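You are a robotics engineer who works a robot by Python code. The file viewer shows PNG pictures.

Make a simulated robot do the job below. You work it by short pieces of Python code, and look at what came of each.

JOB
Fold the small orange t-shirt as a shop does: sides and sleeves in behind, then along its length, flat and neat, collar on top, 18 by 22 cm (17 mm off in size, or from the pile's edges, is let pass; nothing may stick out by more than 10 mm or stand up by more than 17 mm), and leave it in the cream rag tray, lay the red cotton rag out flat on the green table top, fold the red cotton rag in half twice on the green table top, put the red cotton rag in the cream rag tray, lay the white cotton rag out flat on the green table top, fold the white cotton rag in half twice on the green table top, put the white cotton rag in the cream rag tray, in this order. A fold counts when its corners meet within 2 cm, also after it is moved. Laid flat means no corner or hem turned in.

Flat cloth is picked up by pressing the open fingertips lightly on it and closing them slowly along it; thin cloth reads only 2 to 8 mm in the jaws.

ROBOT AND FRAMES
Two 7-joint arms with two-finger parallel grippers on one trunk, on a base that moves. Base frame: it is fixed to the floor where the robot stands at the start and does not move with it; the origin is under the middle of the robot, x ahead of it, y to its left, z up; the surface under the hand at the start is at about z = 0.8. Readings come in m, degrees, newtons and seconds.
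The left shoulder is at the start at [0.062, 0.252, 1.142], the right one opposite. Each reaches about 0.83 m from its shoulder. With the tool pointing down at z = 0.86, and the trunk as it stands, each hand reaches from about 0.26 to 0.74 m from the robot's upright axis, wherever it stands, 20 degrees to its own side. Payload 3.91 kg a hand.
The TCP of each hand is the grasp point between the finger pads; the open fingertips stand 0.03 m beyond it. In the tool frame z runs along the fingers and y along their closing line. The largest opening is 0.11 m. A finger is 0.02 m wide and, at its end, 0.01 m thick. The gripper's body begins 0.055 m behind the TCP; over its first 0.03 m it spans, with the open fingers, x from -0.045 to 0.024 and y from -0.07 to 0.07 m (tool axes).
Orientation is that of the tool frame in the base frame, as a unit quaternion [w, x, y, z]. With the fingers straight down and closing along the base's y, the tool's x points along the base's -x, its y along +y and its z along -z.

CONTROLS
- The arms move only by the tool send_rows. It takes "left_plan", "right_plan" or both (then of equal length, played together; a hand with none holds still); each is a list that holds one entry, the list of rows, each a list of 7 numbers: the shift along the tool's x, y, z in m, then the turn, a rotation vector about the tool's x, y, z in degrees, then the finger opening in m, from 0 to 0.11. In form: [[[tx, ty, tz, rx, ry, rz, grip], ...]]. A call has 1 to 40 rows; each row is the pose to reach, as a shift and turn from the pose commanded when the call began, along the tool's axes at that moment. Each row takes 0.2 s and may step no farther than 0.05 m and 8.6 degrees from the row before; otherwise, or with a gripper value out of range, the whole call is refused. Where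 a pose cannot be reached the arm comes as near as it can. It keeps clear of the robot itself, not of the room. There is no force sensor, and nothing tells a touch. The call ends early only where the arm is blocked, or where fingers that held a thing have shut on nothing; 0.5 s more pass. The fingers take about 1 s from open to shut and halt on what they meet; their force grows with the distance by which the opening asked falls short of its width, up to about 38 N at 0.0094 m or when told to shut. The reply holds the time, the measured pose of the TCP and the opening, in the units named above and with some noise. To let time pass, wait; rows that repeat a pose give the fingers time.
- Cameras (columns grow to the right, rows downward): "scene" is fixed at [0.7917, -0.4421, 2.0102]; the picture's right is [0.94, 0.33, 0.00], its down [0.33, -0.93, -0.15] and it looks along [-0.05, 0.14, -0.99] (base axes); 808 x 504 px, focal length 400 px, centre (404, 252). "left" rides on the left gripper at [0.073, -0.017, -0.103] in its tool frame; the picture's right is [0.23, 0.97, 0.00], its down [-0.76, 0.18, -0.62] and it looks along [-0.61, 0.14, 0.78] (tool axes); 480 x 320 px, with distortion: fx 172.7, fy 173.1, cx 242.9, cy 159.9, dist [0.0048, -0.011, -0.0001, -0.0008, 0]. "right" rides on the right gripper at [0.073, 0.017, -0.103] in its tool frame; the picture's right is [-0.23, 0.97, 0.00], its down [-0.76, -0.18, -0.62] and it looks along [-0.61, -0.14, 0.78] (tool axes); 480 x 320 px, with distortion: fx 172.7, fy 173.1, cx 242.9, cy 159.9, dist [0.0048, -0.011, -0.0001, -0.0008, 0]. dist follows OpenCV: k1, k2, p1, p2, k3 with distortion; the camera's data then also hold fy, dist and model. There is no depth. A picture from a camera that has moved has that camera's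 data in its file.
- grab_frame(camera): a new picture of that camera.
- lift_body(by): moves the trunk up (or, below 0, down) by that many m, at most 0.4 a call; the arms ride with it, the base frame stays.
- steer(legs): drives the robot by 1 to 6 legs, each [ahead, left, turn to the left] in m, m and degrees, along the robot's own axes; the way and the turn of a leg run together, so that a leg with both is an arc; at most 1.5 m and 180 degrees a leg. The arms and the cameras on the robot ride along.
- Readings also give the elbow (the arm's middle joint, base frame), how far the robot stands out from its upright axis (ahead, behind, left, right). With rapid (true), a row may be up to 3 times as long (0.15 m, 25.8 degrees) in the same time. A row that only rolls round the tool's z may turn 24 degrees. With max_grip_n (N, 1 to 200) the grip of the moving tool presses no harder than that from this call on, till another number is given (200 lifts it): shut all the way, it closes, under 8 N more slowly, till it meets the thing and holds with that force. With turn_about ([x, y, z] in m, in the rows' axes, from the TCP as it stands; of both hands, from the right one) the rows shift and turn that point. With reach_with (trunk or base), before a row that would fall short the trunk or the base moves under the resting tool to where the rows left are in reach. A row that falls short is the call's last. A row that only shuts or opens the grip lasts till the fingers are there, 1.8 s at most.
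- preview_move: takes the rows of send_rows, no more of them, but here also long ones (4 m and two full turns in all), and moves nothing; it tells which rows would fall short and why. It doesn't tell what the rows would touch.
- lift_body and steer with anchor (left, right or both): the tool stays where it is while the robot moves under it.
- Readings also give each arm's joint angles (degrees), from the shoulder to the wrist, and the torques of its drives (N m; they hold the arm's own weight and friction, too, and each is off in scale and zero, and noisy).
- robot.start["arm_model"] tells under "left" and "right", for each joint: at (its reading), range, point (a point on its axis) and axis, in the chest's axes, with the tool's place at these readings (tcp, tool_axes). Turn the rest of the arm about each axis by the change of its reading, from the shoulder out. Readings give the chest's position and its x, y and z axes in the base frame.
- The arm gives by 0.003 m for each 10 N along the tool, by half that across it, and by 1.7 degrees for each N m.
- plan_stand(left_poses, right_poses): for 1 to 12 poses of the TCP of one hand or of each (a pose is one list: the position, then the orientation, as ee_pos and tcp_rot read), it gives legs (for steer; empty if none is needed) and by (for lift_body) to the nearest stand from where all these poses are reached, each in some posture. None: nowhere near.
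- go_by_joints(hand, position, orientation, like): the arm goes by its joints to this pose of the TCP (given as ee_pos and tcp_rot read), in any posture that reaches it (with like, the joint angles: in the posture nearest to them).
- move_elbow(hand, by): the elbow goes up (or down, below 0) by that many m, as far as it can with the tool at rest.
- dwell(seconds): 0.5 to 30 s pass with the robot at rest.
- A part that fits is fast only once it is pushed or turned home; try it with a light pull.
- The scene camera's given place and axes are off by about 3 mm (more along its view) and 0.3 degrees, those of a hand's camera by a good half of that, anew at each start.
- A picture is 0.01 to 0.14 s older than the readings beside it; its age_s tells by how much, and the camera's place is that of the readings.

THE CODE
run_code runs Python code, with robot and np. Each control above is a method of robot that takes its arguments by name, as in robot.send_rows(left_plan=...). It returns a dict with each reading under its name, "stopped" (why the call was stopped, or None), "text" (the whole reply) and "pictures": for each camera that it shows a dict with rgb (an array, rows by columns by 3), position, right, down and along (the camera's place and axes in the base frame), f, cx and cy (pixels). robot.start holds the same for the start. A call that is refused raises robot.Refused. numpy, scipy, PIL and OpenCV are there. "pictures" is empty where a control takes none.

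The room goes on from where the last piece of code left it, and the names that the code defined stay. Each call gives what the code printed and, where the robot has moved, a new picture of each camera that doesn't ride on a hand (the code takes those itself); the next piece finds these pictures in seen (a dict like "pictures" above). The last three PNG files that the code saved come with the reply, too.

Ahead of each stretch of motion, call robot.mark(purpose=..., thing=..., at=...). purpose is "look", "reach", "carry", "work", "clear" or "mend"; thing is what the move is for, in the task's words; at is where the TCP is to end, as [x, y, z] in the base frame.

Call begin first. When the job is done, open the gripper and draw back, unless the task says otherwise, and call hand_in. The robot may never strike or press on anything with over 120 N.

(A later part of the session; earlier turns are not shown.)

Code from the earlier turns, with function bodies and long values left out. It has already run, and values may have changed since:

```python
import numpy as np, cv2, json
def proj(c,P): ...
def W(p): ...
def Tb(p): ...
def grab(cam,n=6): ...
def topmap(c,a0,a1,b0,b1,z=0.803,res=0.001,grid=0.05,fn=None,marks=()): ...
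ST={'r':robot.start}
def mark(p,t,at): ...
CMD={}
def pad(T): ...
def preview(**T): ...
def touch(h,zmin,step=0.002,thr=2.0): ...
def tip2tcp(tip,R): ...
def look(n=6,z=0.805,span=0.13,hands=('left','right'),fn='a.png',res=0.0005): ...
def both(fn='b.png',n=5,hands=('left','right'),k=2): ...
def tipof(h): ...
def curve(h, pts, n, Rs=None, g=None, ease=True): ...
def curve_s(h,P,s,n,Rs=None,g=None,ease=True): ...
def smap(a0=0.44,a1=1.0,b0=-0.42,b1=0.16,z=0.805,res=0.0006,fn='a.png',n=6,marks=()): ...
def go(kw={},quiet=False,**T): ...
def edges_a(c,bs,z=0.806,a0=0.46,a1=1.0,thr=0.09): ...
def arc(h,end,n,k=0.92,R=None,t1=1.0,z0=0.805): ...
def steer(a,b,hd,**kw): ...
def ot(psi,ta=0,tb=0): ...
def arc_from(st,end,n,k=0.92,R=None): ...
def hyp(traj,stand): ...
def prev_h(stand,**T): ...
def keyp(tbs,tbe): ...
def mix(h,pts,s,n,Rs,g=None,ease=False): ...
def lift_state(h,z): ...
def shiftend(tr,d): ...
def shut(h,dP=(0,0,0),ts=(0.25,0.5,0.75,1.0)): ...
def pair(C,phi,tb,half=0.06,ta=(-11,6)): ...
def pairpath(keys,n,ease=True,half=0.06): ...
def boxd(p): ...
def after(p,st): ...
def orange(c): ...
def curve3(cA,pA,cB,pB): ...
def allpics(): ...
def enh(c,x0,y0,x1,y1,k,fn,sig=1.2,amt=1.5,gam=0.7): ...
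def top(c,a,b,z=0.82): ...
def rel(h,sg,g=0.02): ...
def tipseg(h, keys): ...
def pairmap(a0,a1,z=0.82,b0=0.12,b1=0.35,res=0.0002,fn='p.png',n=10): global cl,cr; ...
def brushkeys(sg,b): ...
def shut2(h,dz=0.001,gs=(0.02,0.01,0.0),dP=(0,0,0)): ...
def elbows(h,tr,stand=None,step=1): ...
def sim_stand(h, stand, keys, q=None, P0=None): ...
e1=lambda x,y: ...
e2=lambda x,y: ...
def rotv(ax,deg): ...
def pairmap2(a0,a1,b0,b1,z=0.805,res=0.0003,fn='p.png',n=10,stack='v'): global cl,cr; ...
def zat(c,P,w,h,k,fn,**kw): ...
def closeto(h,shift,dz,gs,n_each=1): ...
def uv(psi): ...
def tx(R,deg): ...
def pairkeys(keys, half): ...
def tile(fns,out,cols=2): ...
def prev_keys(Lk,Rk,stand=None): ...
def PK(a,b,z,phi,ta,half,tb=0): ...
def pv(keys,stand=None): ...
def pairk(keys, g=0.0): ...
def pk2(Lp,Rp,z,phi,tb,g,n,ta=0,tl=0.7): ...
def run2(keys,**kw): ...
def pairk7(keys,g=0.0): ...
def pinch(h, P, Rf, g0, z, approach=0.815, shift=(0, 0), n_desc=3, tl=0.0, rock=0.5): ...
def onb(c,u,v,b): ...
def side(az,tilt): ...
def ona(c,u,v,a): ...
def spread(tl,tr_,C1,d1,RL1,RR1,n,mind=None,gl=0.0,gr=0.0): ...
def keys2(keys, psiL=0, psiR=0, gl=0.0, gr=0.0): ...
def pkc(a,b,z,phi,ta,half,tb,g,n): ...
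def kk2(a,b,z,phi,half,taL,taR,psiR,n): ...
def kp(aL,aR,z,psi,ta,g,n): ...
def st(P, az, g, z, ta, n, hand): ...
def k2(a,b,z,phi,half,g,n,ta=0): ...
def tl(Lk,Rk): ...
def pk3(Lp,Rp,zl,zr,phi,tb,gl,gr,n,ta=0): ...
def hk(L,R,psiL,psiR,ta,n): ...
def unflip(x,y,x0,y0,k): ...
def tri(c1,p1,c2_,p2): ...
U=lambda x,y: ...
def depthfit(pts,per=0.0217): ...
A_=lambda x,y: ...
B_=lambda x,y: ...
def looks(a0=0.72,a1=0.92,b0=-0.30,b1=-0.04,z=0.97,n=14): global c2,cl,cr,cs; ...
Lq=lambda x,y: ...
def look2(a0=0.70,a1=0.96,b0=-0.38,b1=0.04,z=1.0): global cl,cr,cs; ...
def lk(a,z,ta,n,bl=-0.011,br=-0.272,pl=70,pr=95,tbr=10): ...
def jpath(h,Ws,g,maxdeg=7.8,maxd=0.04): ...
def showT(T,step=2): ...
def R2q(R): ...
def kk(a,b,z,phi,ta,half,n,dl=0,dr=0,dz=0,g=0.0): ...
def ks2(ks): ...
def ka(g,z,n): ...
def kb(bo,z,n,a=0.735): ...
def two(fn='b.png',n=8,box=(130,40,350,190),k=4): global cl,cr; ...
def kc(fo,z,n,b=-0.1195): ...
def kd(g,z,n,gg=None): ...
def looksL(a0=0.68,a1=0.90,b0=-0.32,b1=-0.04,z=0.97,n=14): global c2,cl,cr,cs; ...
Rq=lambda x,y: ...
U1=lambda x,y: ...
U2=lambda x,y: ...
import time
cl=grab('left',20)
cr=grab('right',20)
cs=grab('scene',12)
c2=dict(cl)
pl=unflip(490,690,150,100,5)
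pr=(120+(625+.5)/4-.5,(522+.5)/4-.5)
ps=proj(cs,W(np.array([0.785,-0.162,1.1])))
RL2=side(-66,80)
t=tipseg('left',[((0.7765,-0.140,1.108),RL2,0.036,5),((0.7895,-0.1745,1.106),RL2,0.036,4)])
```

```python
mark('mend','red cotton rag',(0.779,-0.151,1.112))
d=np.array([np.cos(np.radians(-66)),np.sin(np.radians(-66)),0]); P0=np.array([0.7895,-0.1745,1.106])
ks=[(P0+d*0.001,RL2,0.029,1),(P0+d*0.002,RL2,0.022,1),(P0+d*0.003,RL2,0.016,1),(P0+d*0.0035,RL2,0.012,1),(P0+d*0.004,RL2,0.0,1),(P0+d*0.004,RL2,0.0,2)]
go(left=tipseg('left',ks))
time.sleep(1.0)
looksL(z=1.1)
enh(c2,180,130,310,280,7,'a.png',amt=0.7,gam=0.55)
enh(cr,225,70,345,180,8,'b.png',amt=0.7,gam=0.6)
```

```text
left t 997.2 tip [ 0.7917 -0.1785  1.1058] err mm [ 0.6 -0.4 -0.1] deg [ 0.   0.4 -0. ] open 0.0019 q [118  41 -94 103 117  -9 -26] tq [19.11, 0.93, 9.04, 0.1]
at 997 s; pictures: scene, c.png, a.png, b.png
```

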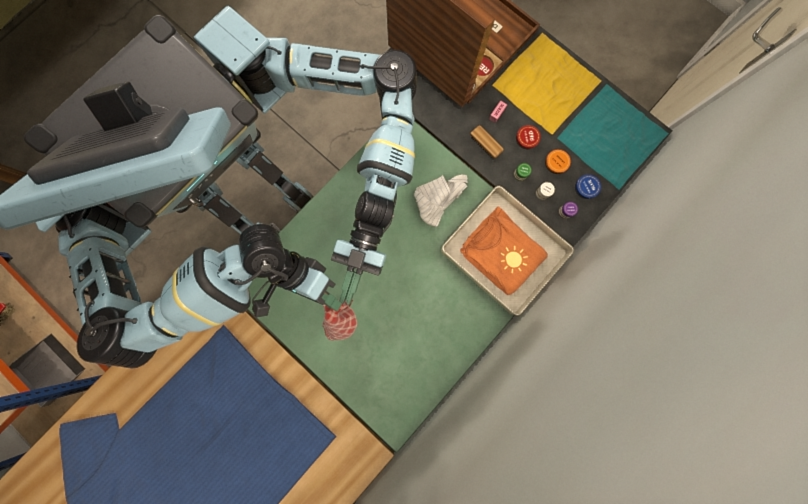

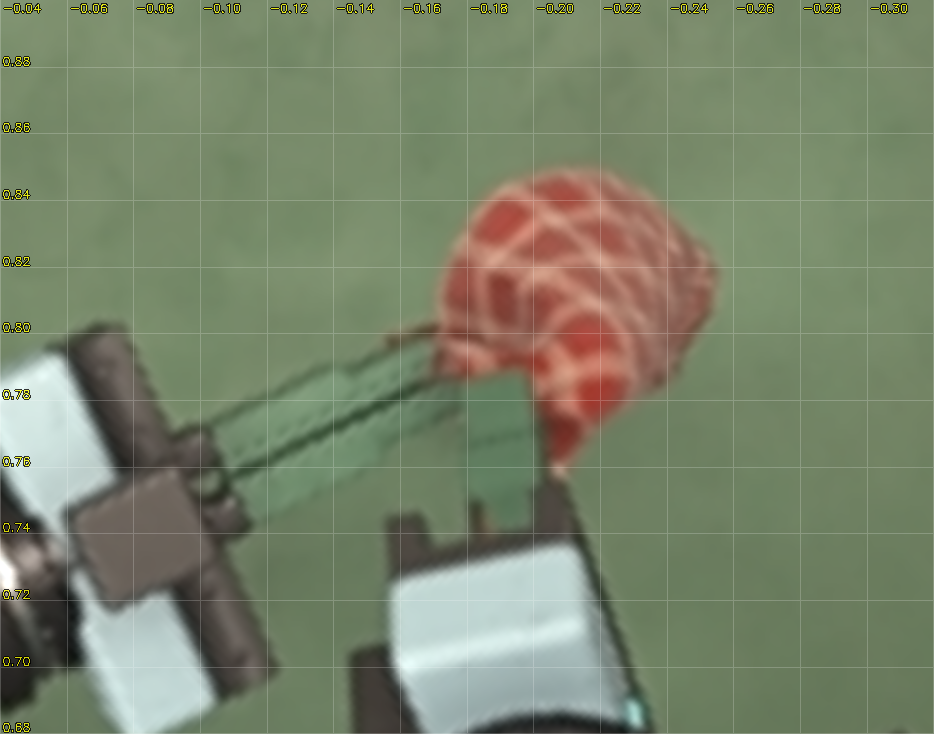

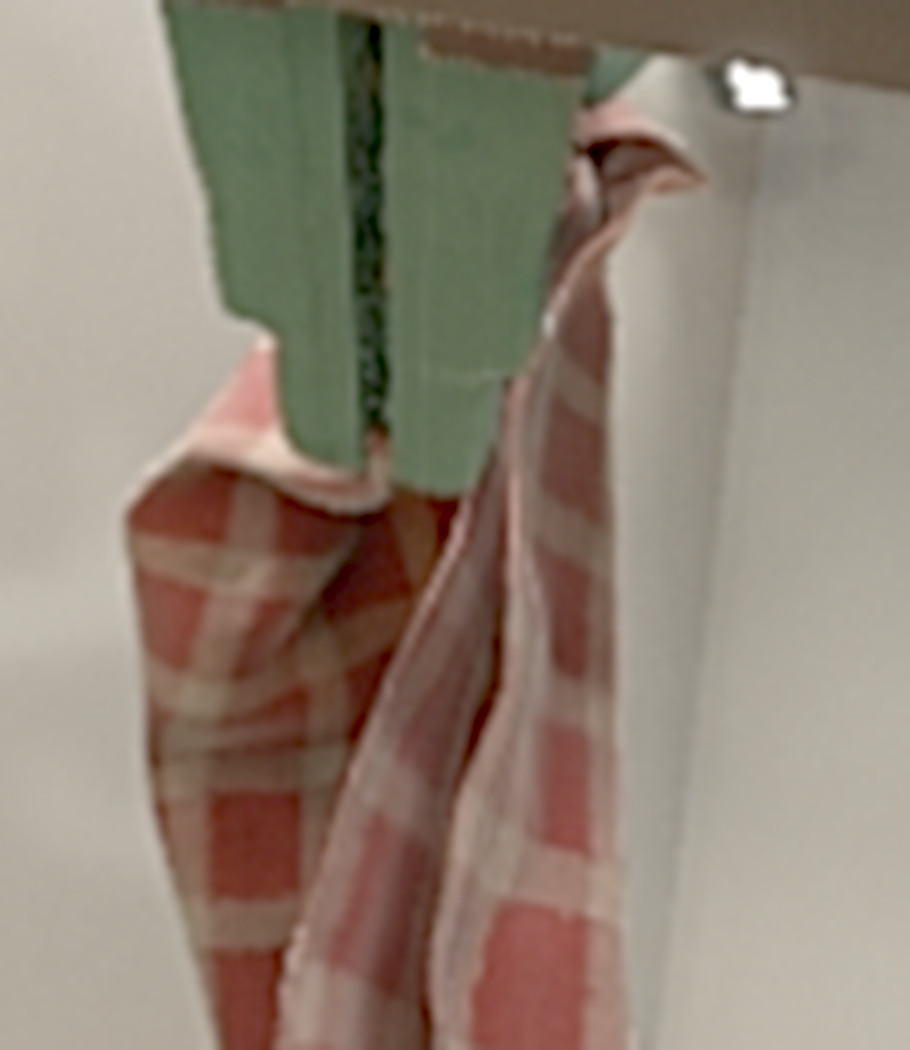

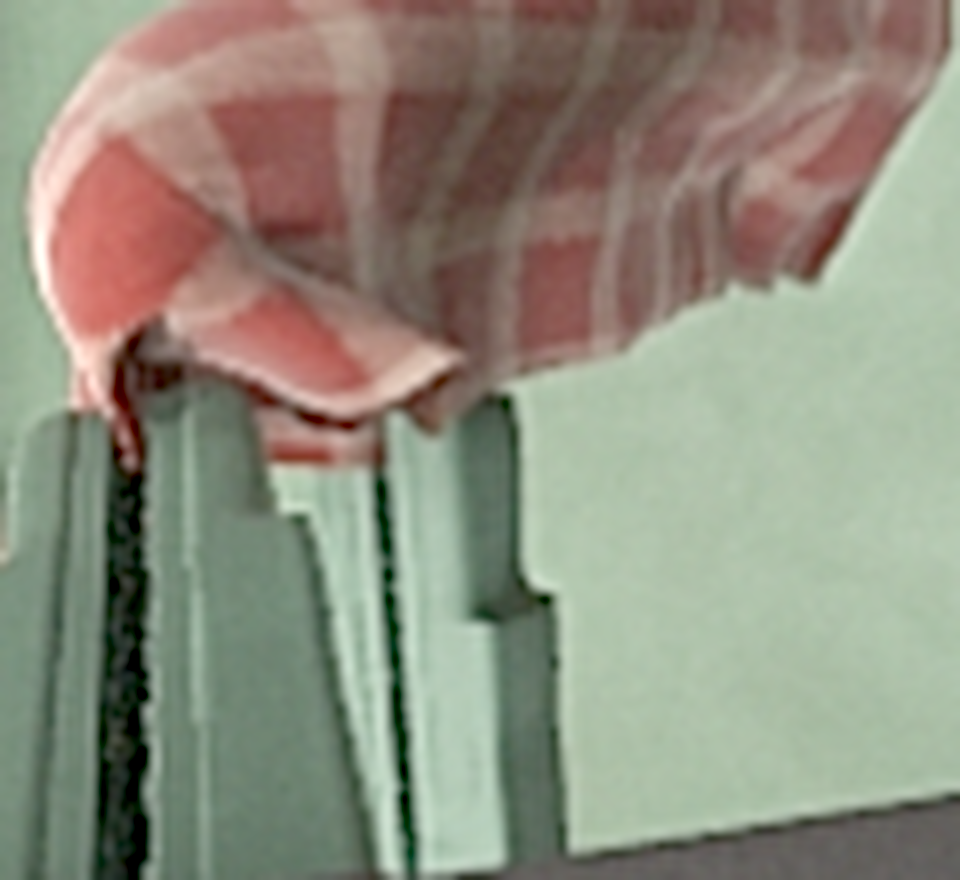

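```python
mark('mend','red cotton rag',(0.79,-0.125,1.075))
RR=CMD['right'][1]; tR=tipof('right')
go(kw=dict(max_grip_n=3),right=tipseg('right',[(tR,RR,0.0,1)]))
go(left=tipseg('left',[((0.797,-0.165,1.087),RL2,0.0,4),((0.802,-0.15,1.068),RL2,0.0,4)]))
print(ST['r']['right_opening'])
time.sleep(1.0)
looksL(z=1.1)
enh(c2,150,125,330,300,5,'a.png',amt=0.7,gam=0.55)
enh(cr,215,50,365,190,6,'b.png',amt=0.7,gam=0.6)
```

```text
right t 997.7 tip [ 0.7906 -0.19    1.1667] err mm [ 0.6  0.1 -0.3] deg [-0.1 -0.  -0.1] open 0.0029 q [140  15 -88  90  77 -89 -33] tq [14.26, 2.13, 7.3, -2.69]
NOTE stopped in row 8 (right hand): the held thing left the tool; the commanded pose is now the measured one ['stopped in row 8 (right hand): the held thing left the tool; the commanded pose is now the measured one']
t 999.6 stopped stopped in row 8 (right hand): the held thing left the tool; the commanded pose is now the measured one base [ 0.2   -0.167  0.2  ] chest [ 0.244 -0.169  1.155]
  left [ 0.7901 -0.1231  1.0735] z [ 0.4  -0.9  -0.18] x [-0.08  0.16 -0.98] open 0.0019 q [104.9, 43.1, -82.2, 100.6, 119.4, -15.0, -37.5] elb [0.52 0.29 1.1 ]
  right [ 0.7716 -0.19    1.1906] z [ 0.62 -0.   -0.79] x [ 0.24 -0.95  0.2 ] open 0.0 q [140.4, 15.0, -87.8, 90.1, 76.9, -88.8, -33.3] elb [ 0.56 -0.48  1.28]
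0.0
at 1001 s; pictures: scene, c.png, a.png, b.png
```

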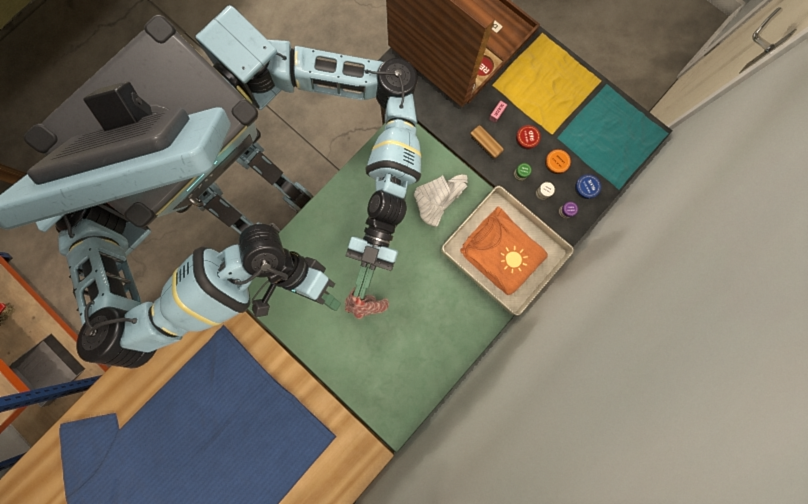

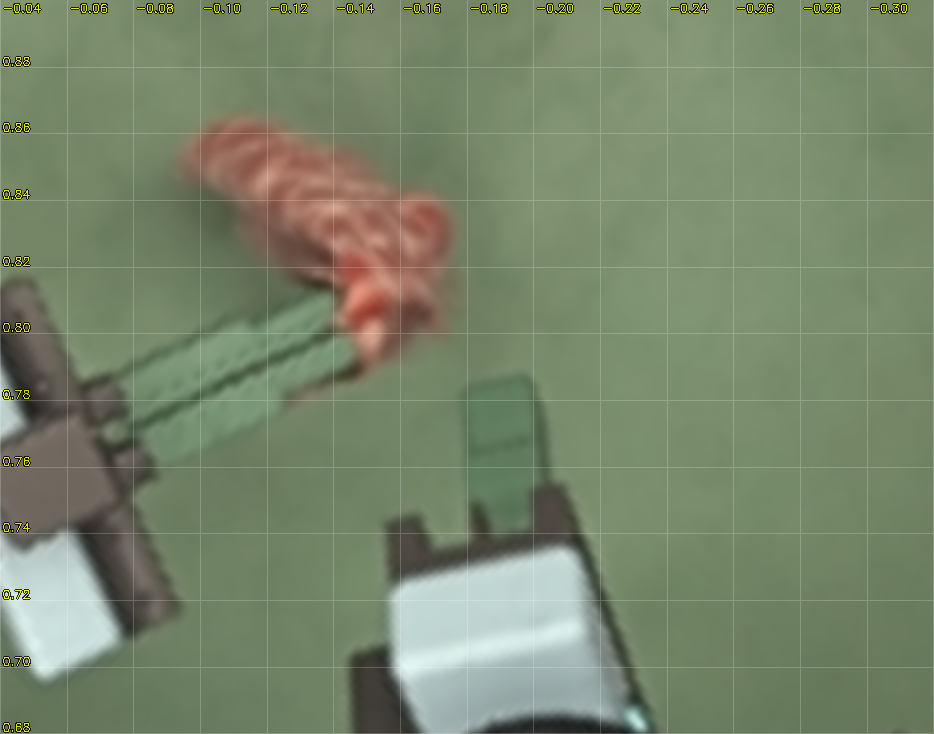

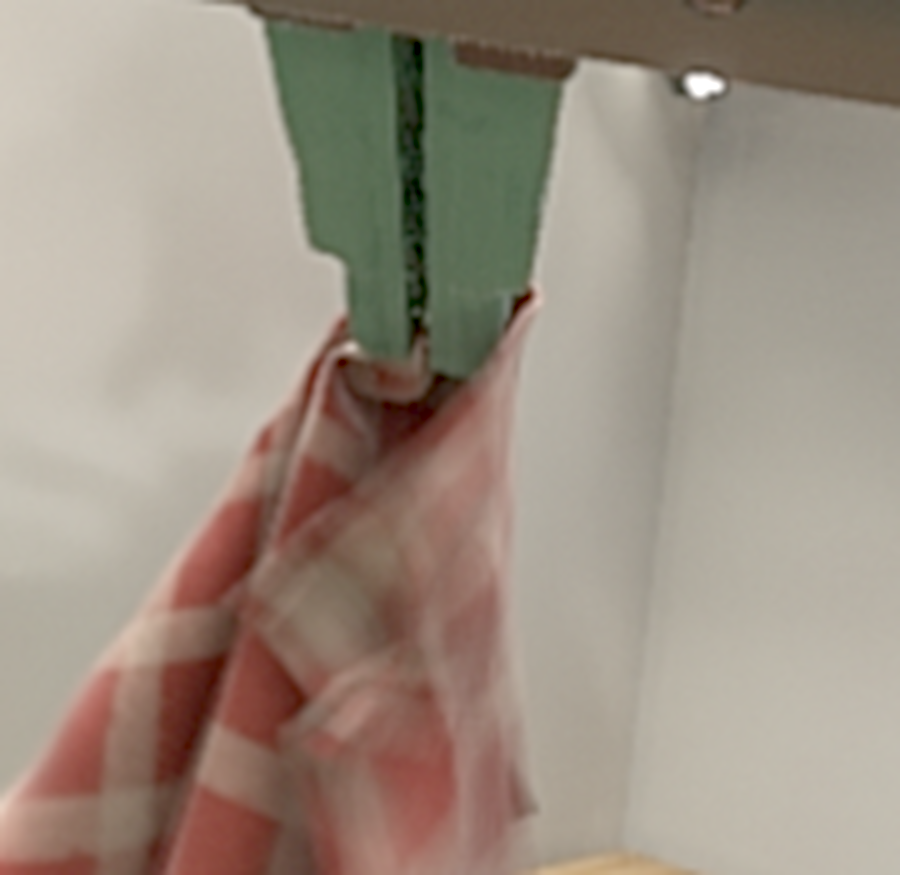

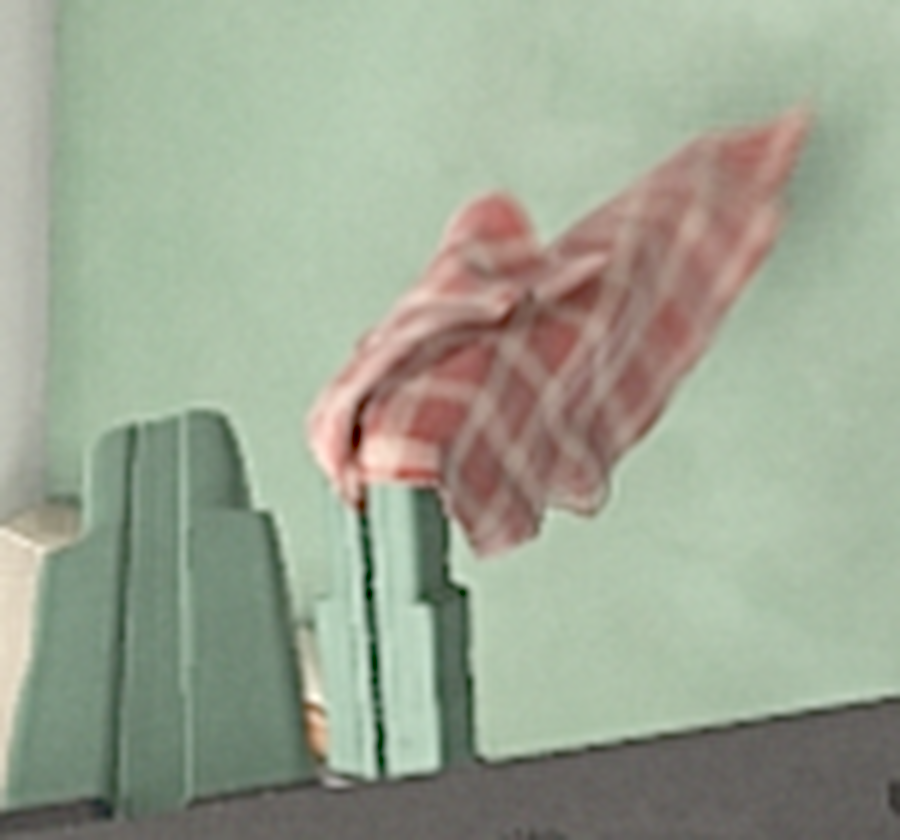

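```python
mark('mend','red cotton rag',(0.76,-0.05,1.20))
RL3=side(-72,50); RR3=side(50,55)
L=tipseg('left',[((0.785,-0.10,1.14),side(-68,68),0.0,6),((0.77,-0.07,1.19),RL3,0.0,6)])
R_=tipseg('right',[((0.74,-0.215,1.13),ot(80,35,20),0.04,6),((0.70,-0.215,1.06),RR3,0.05,6)])
preview(left=L,right=R_)
print(elbows('left',L,step=3)); print(elbows('right',R_,step=3))
```

```text
every row is in reach
[([0.52, 0.3, 1.12], 0, [110, 44, -84, 101, 119, -17, -34]), ([0.51, 0.31, 1.15], 0, [118, 47, -85, 102, 119, -27, -28]), ([0.5, 0.31, 1.18], 0, [125, 48, -85, 100, 121, -39, -26]), ([0.51, 0.3, 1.21], 0, [132, 46, -85, 95, 123, -52, -25]), ([0.51, 0.29, 1.23], 0, [136, 43, -86, 90, 124, -61, -25])]
[([0.56, -0.49, 1.27], 0, [140, 18, -86, 94, 78, -88, -28]), ([0.56, -0.54, 1.24], 0, [135, 27, -82, 105, 78, -82, -10]), ([0.54, -0.59, 1.21], 0, [128, 36, -78, 115, 76, -74, 8]), ([0.53, -0.62, 1.16], 0, [117, 43, -75, 124, 70, -63, 25]), ([0.51, -0.64, 1.12], 0, [109, 48, -73, 129, 63, -56, 38])]
at 1001 s; pictures: scene
```

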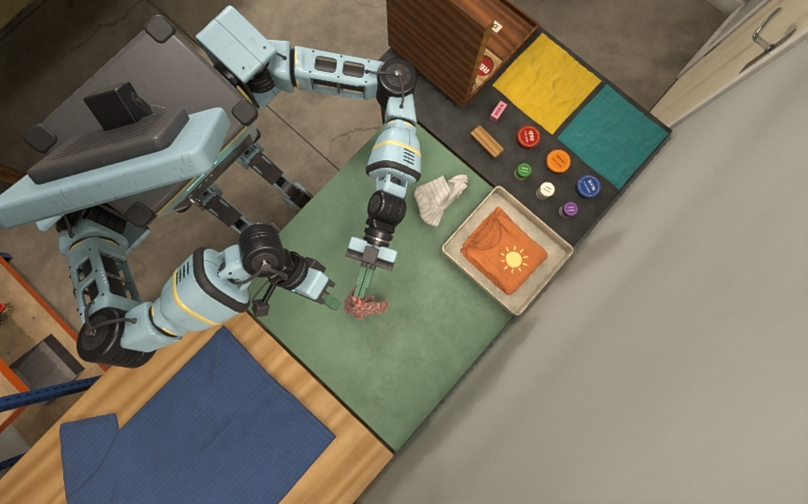

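```python
go(kw=dict(max_grip_n=25),left=L,right=R_)
time.sleep(2.7)
cr=grab('right',14); cs=grab('scene',8); cl=grab('left',8)
c2=dict(cr); c2['rgb']=cr['rgb'][::-1,::-1].copy()
enh(c2,130,110,350,320,4,'a.png',amt=0.7,gam=0.55)
topmap(cs,0.64,0.88,-0.22,0.06,z=1.0,res=0.0003,grid=0.02,fn='c.png')
c3=dict(cl); c3['rgb']=cl['rgb'][::-1,::-1].copy()
enh(c3,130,110,350,320,4,'b.png',amt=0.7,gam=0.55)
```

```text
left t 1006.5 tip [ 0.7702 -0.0698  1.1896] err mm [ 0.1  0.2 -0.4] deg [ 0.1 -0.1  0.2] open 0.0019 q [135  44 -86  91 124 -61 -24] tq [18.52, -0.73, 7.58, -1.03]
right t 1006.5 tip [ 0.6999 -0.2152  1.0605] err mm [-0.2 -0.2  0.5] deg [-0.1 -0.1 -0.1] open 0.0502 q [108  47 -73 129  62 -56  38] tq [12.1, 0.2, 7.51, -1.09]
at 1008 s; pictures: scene, a.png, c.png, b.png
```

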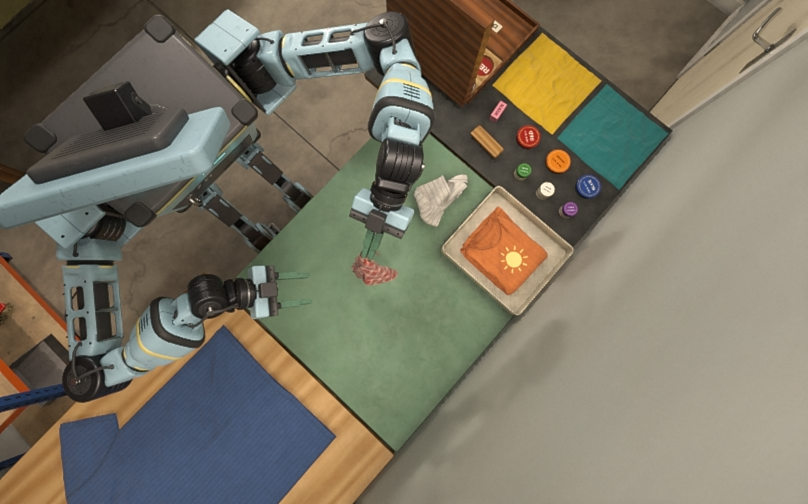

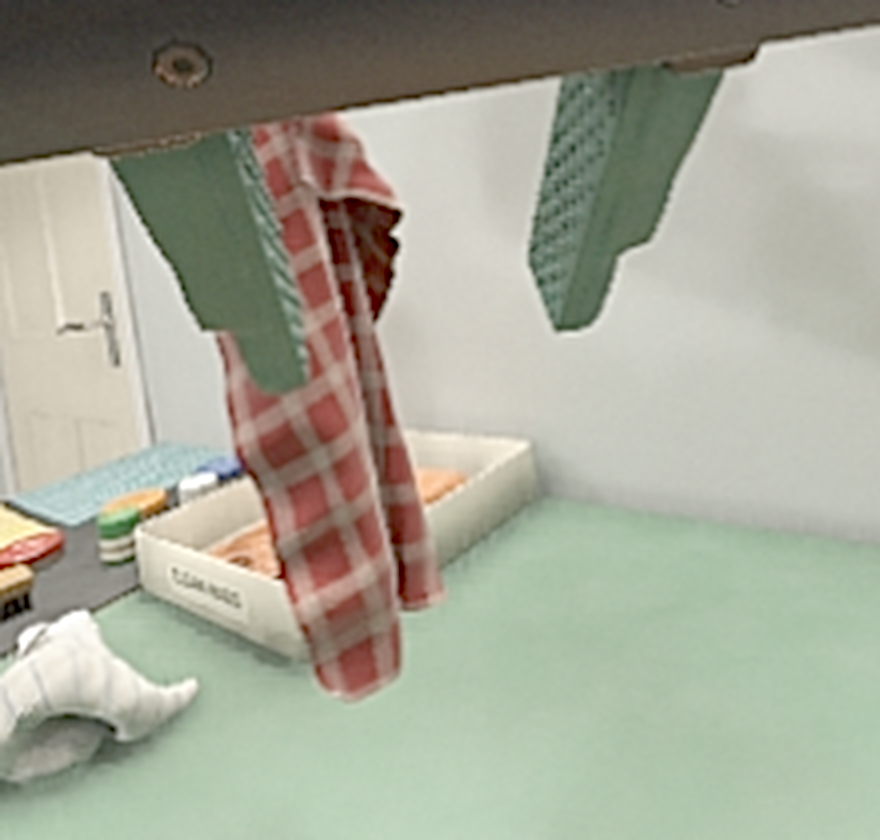

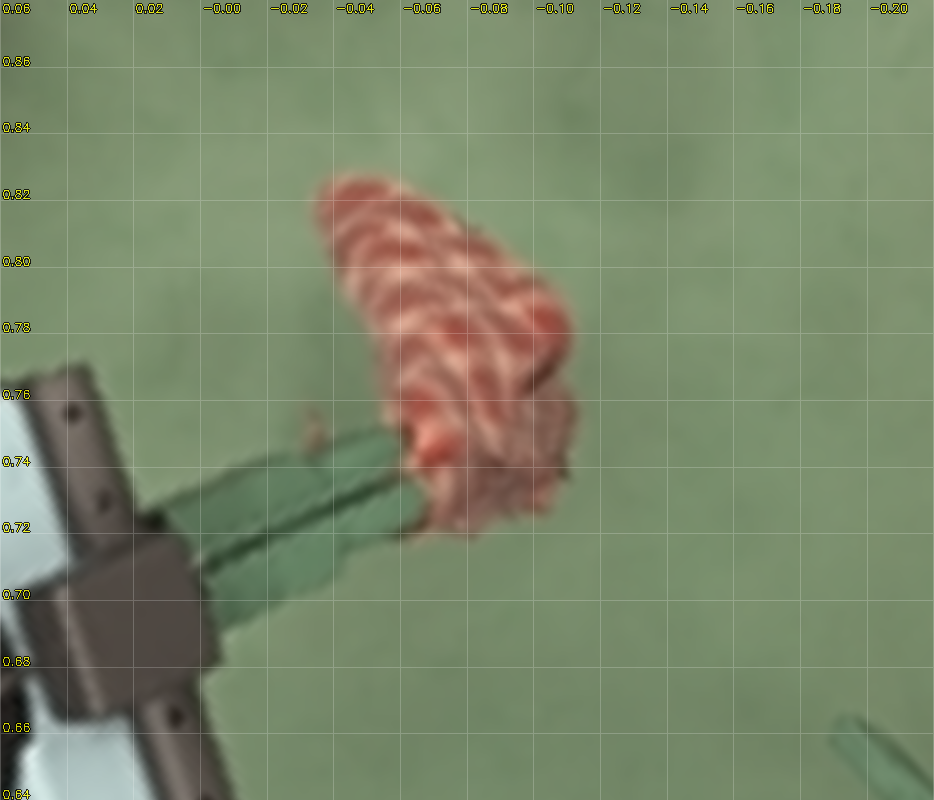

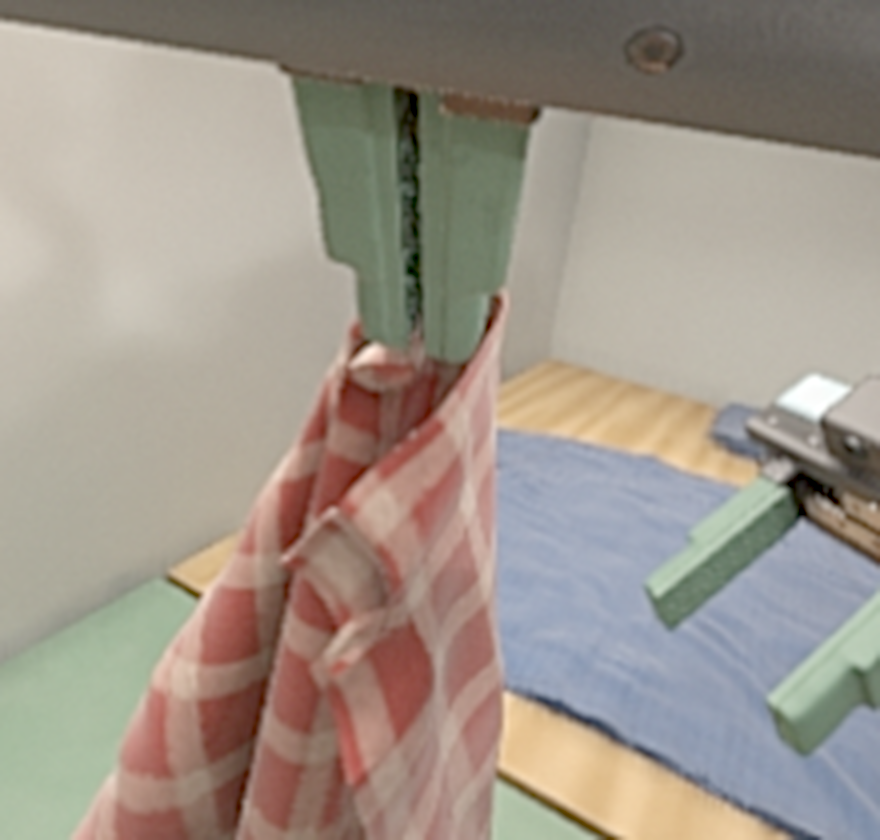

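```python
time.sleep(2.7)
cr=grab('right',24); cl=grab('left',16)
c2=dict(cr); c2['rgb']=cr['rgb'][::-1,::-1].copy()
enh(c2,170,130,260,295,6,'a.png',amt=0.8,gam=0.6)
c3=dict(cl); c3['rgb']=cl['rgb'][::-1,::-1].copy()
enh(c3,130,170,290,320,6,'b.png',amt=0.8,gam=0.7)
print(Tb(cr['position']),Tb(cl['position']))
for nm,q in dict(low=(360,700),low2=(420,605),flap=(400,210),flapb=(375,320),leftedge=(235,440)).items():
    u=unflip(*q,130,110,4)
    print(nm,[np.round(onb(cr,*u,b),3) for b in(-0.10,-0.07,-0.04)])
```

```text
[ 0.5907 -0.3194  1.0774] [0.7071 0.0658 1.2196]
low [array([ 0.749, -0.1  ,  0.911]), array([ 0.771, -0.07 ,  0.888]), array([ 0.792, -0.04 ,  0.866])]
low2 [array([ 0.787, -0.1  ,  0.927]), array([ 0.813, -0.07 ,  0.906]), array([ 0.84 , -0.04 ,  0.885])]
flap [array([ 0.817, -0.1  ,  1.089]), array([ 0.848, -0.07 ,  1.09 ]), array([ 0.879, -0.04 ,  1.092])]
flapb [array([ 0.79 , -0.1  ,  1.044]), array([ 0.817, -0.07 ,  1.04 ]), array([ 0.844, -0.04 ,  1.035])]
leftedge [array([ 0.717, -0.1  ,  1.019]), array([ 0.734, -0.07 ,  1.011]), array([ 0.751, -0.04 ,  1.003])]
at 1008 s; pictures: a.png, b.png
```

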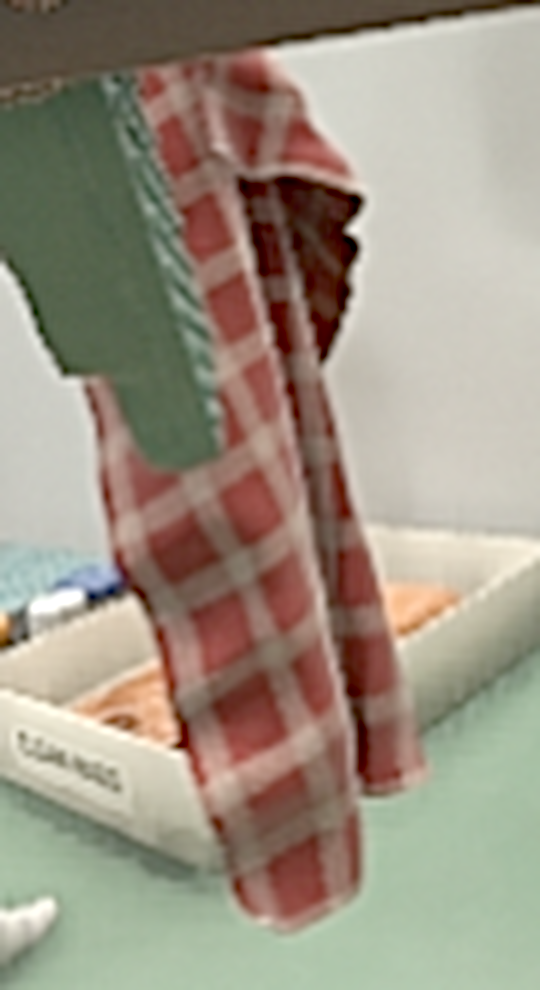

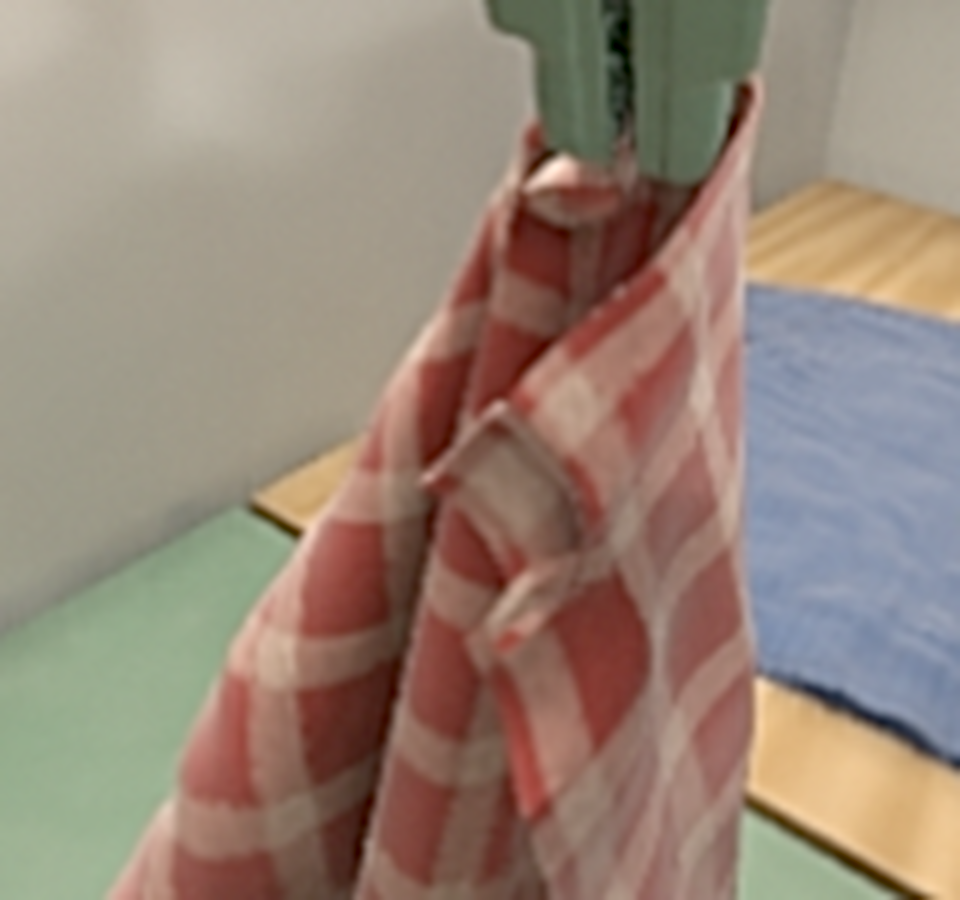

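```python
mark('mend','red cotton rag',(0.70,-0.18,0.95))
RR4=side(55,64)
R_=tipseg('right',[((0.705,-0.17,0.935),RR4,0.05,6)])
print(elbows('right',R_,step=3))
go(right=R_)
time.sleep(1.5)
cr0=cr
cr=grab('right',20); cs=grab('scene',12)
c2=dict(cr); c2['rgb']=cr['rgb'][::-1,::-1].copy()
enh(c2,160,120,320,280,6,'a.png',amt=0.7,gam=0.6)
topmap(cs,0.66,0.86,-0.20,0.0,z=0.92,res=0.00022,grid=0.01,fn='c.png')
```

```text
[([0.51, -0.64, 1.1], 0, [105, 47, -74, 129, 58, -53, 38]), ([0.5, -0.63, 1.05], 0, [94, 45, -76, 127, 43, -44, 39]), ([0.5, -0.62, 1.02], 0, [87, 43, -77, 123, 34, -37, 38])]
right t 1010.1 tip [ 0.7052 -0.1701  0.9357] err mm [ 0.2 -0.1  0.7] deg [ 0.   0.1 -0.1] open 0.0502 q [ 87  43 -79 123  33 -36  40] tq [11.74, 1.85, 7.45, 1.98]
at 1010 s; pictures: scene, a.png, c.png
```

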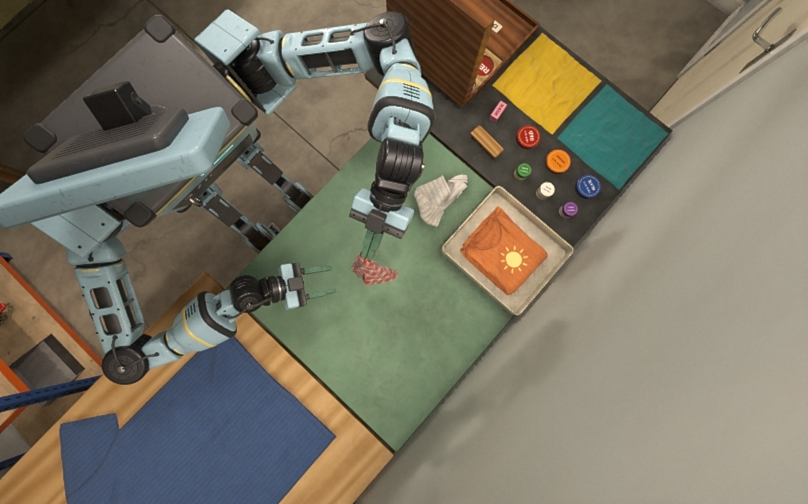

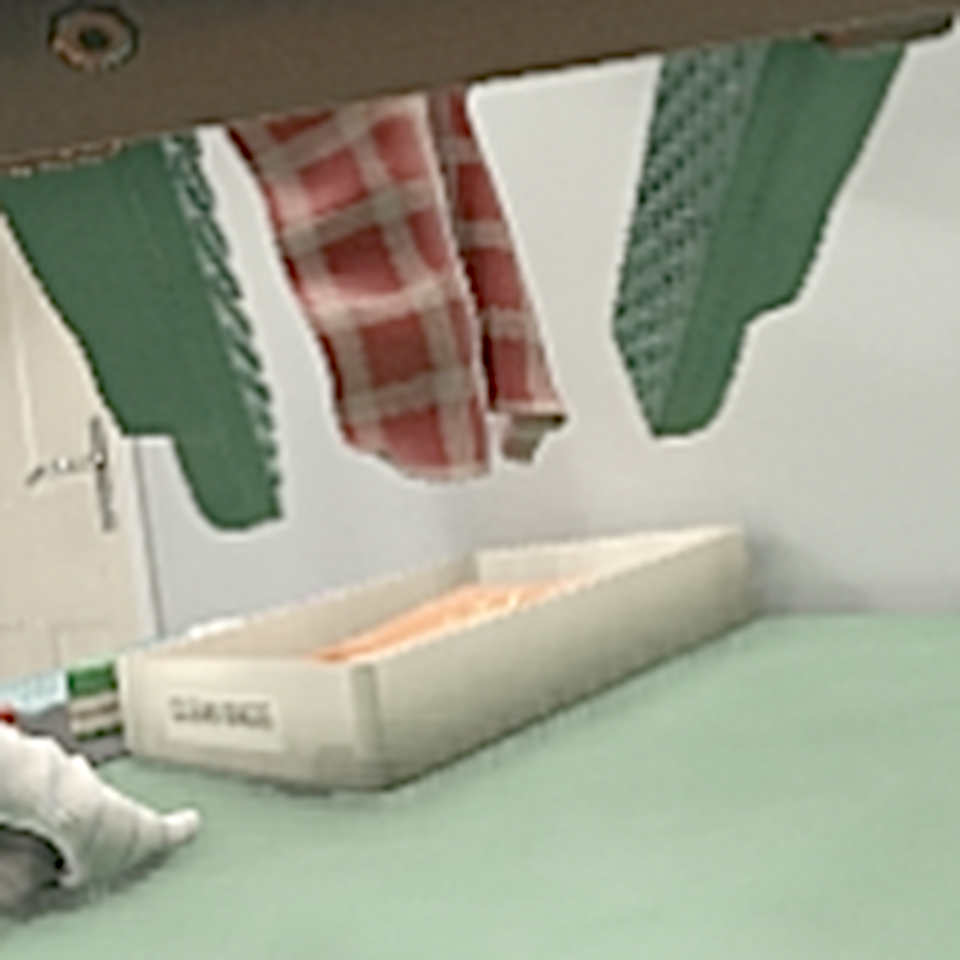

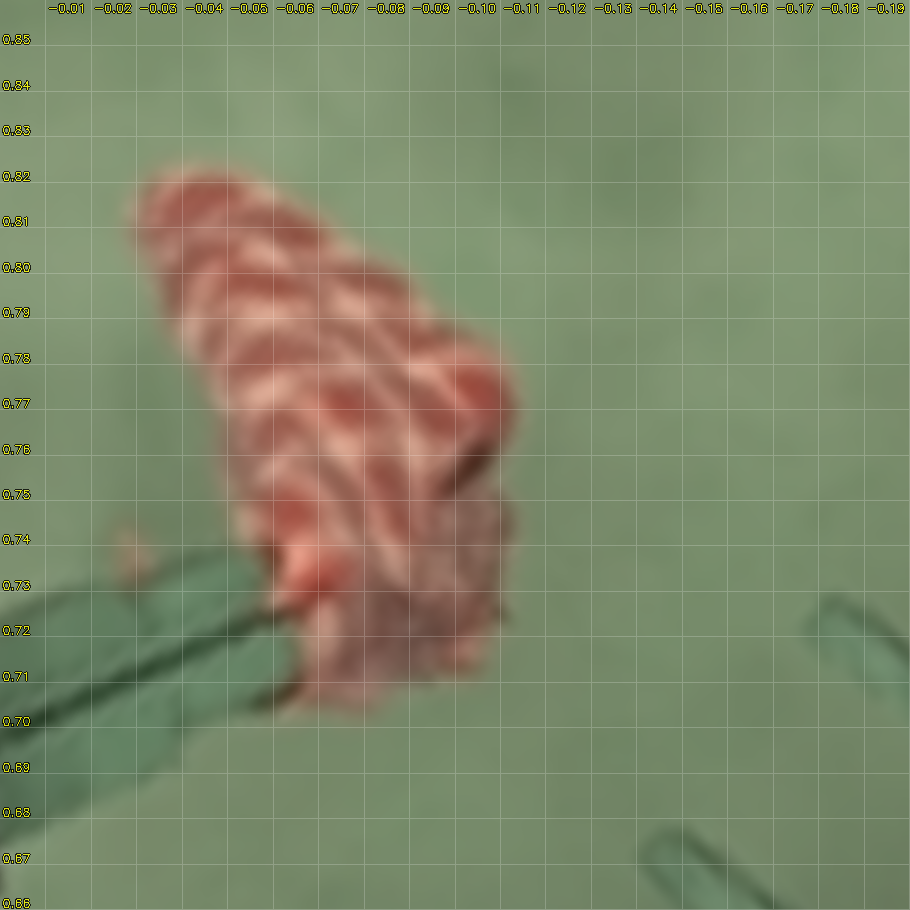

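```python
c0=dict(cr0); c0['rgb']=cr0['rgb'][::-1,::-1].copy()
enh(c0,190,230,250,295,12,'l2.png',amt=0.8,gam=0.7)
enh(c2,200,150,265,210,12,'r2.png',amt=0.8,gam=0.7)
tile(['l2.png','r2.png'],'a.png')
for nm,p0,p1 in[('D',(238,905),(345,450)),('hemR',(358,895),(490,472)),('mid',(290,932),(425,478)),('A2',(428,778),(565,418)),('up',(210,800),(305,310))]:
    print(nm,tri(cr0,unflip(*p0,170,130,6),cr,unflip(*p1,160,120,6)))
```

```text
D (array([ 0.7261, -0.1109,  0.9343]), np.float64(0.0007))
hemR (array([ 0.7525, -0.1216,  0.924 ]), np.float64(0.0019))
mid (array([ 0.7349, -0.1197,  0.9259]), np.float64(0.0049))
A2 (array([ 0.7876, -0.1143,  0.9318]), np.float64(0.0001))
up (array([ 0.7198, -0.116 ,  0.9621]), np.float64(0.0003))
at 1010 s; pictures: a.png
```

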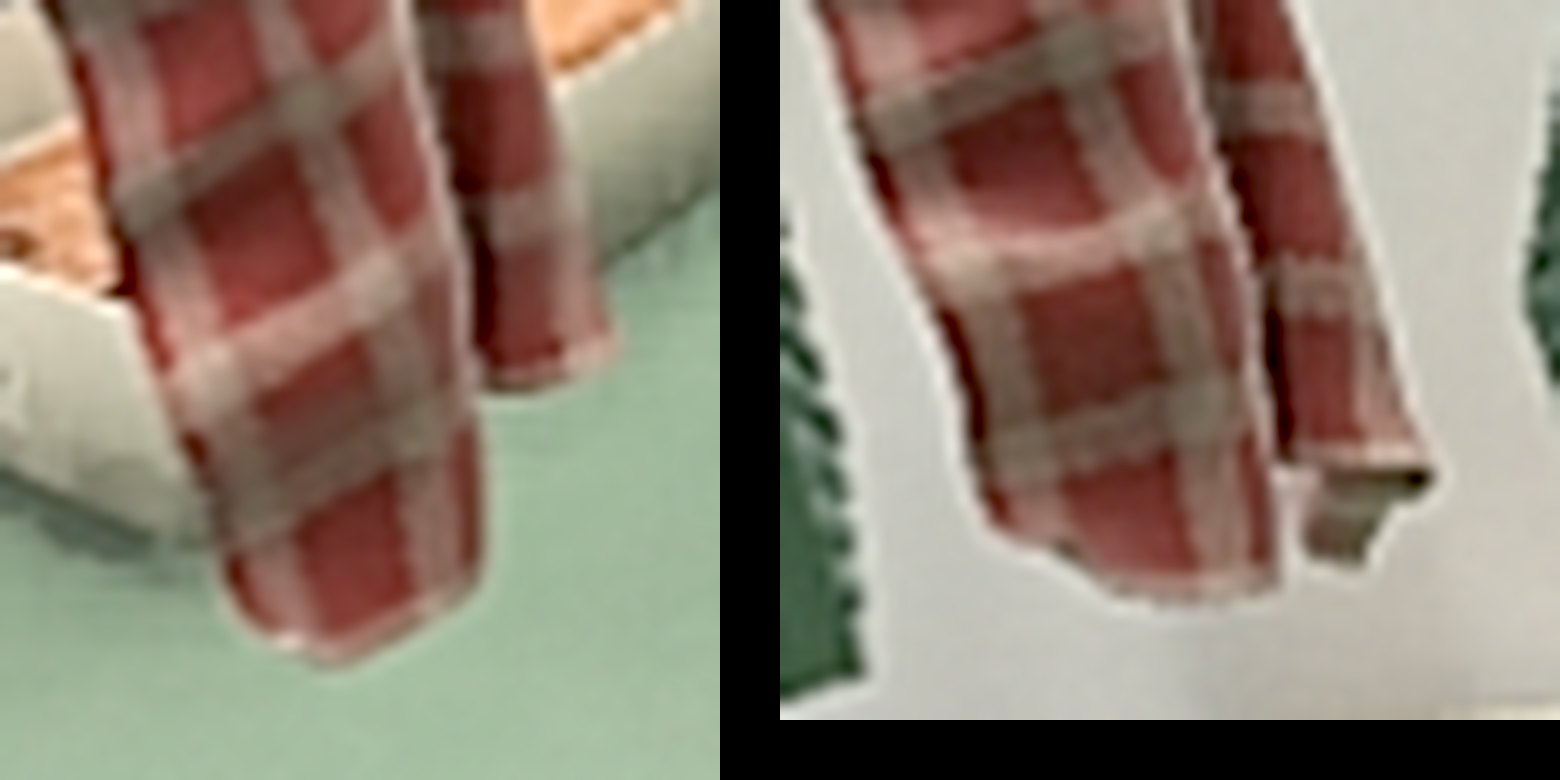

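```python
mark('mend','red cotton rag',(0.713,-0.12,0.947))
RR5=side(4,75)
R_=tipseg('right',[((0.688,-0.135,0.948),side(20,72),0.04,5),((0.70,-0.121,0.948),RR5,0.036,3),((0.738,-0.118,0.940),RR5,0.036,4)])
print(elbows('right',R_,step=3)); preview(right=R_)
go(right=R_)
time.sleep(1.0)
cr=grab('right',14); cs=grab('scene',10)
c2=dict(cr); c2['rgb']=cr['rgb'][::-1,::-1].copy()
enh(c2,160,120,320,280,6,'a.png',amt=0.7,gam=0.6)
topmap(cs,0.64,0.84,-0.20,0.0,z=0.94,res=0.00022,grid=0.01,fn='c.png')
```

```text
[([0.49, -0.61, 0.99], 0, [82, 40, -75, 126, 21, -47, 48]), ([0.5, -0.53, 0.93], 0, [73, 25, -74, 129, -7, -76, 62]), ([0.5, -0.45, 0.91], 0, [70, 11, -77, 121, -24, -94, 67]), ([0.5, -0.43, 0.91], 0, [71, 7, -77, 114, -27, -95, 70]), ([0.51, -0.43, 0.91], 0, [72, 7, -76, 110, -26, -92, 70])]
every row is in reach
right t 1013.1 tip [ 0.7383 -0.1182  0.9403] err mm [ 0.3 -0.2  0.3] deg [ 0.  0. -0.] open 0.036 q [ 69   6 -74 110 -28 -90  69] tq [10.4, -4.65, 5.06, 3.9]
at 1013 s; pictures: scene, a.png, c.png
```

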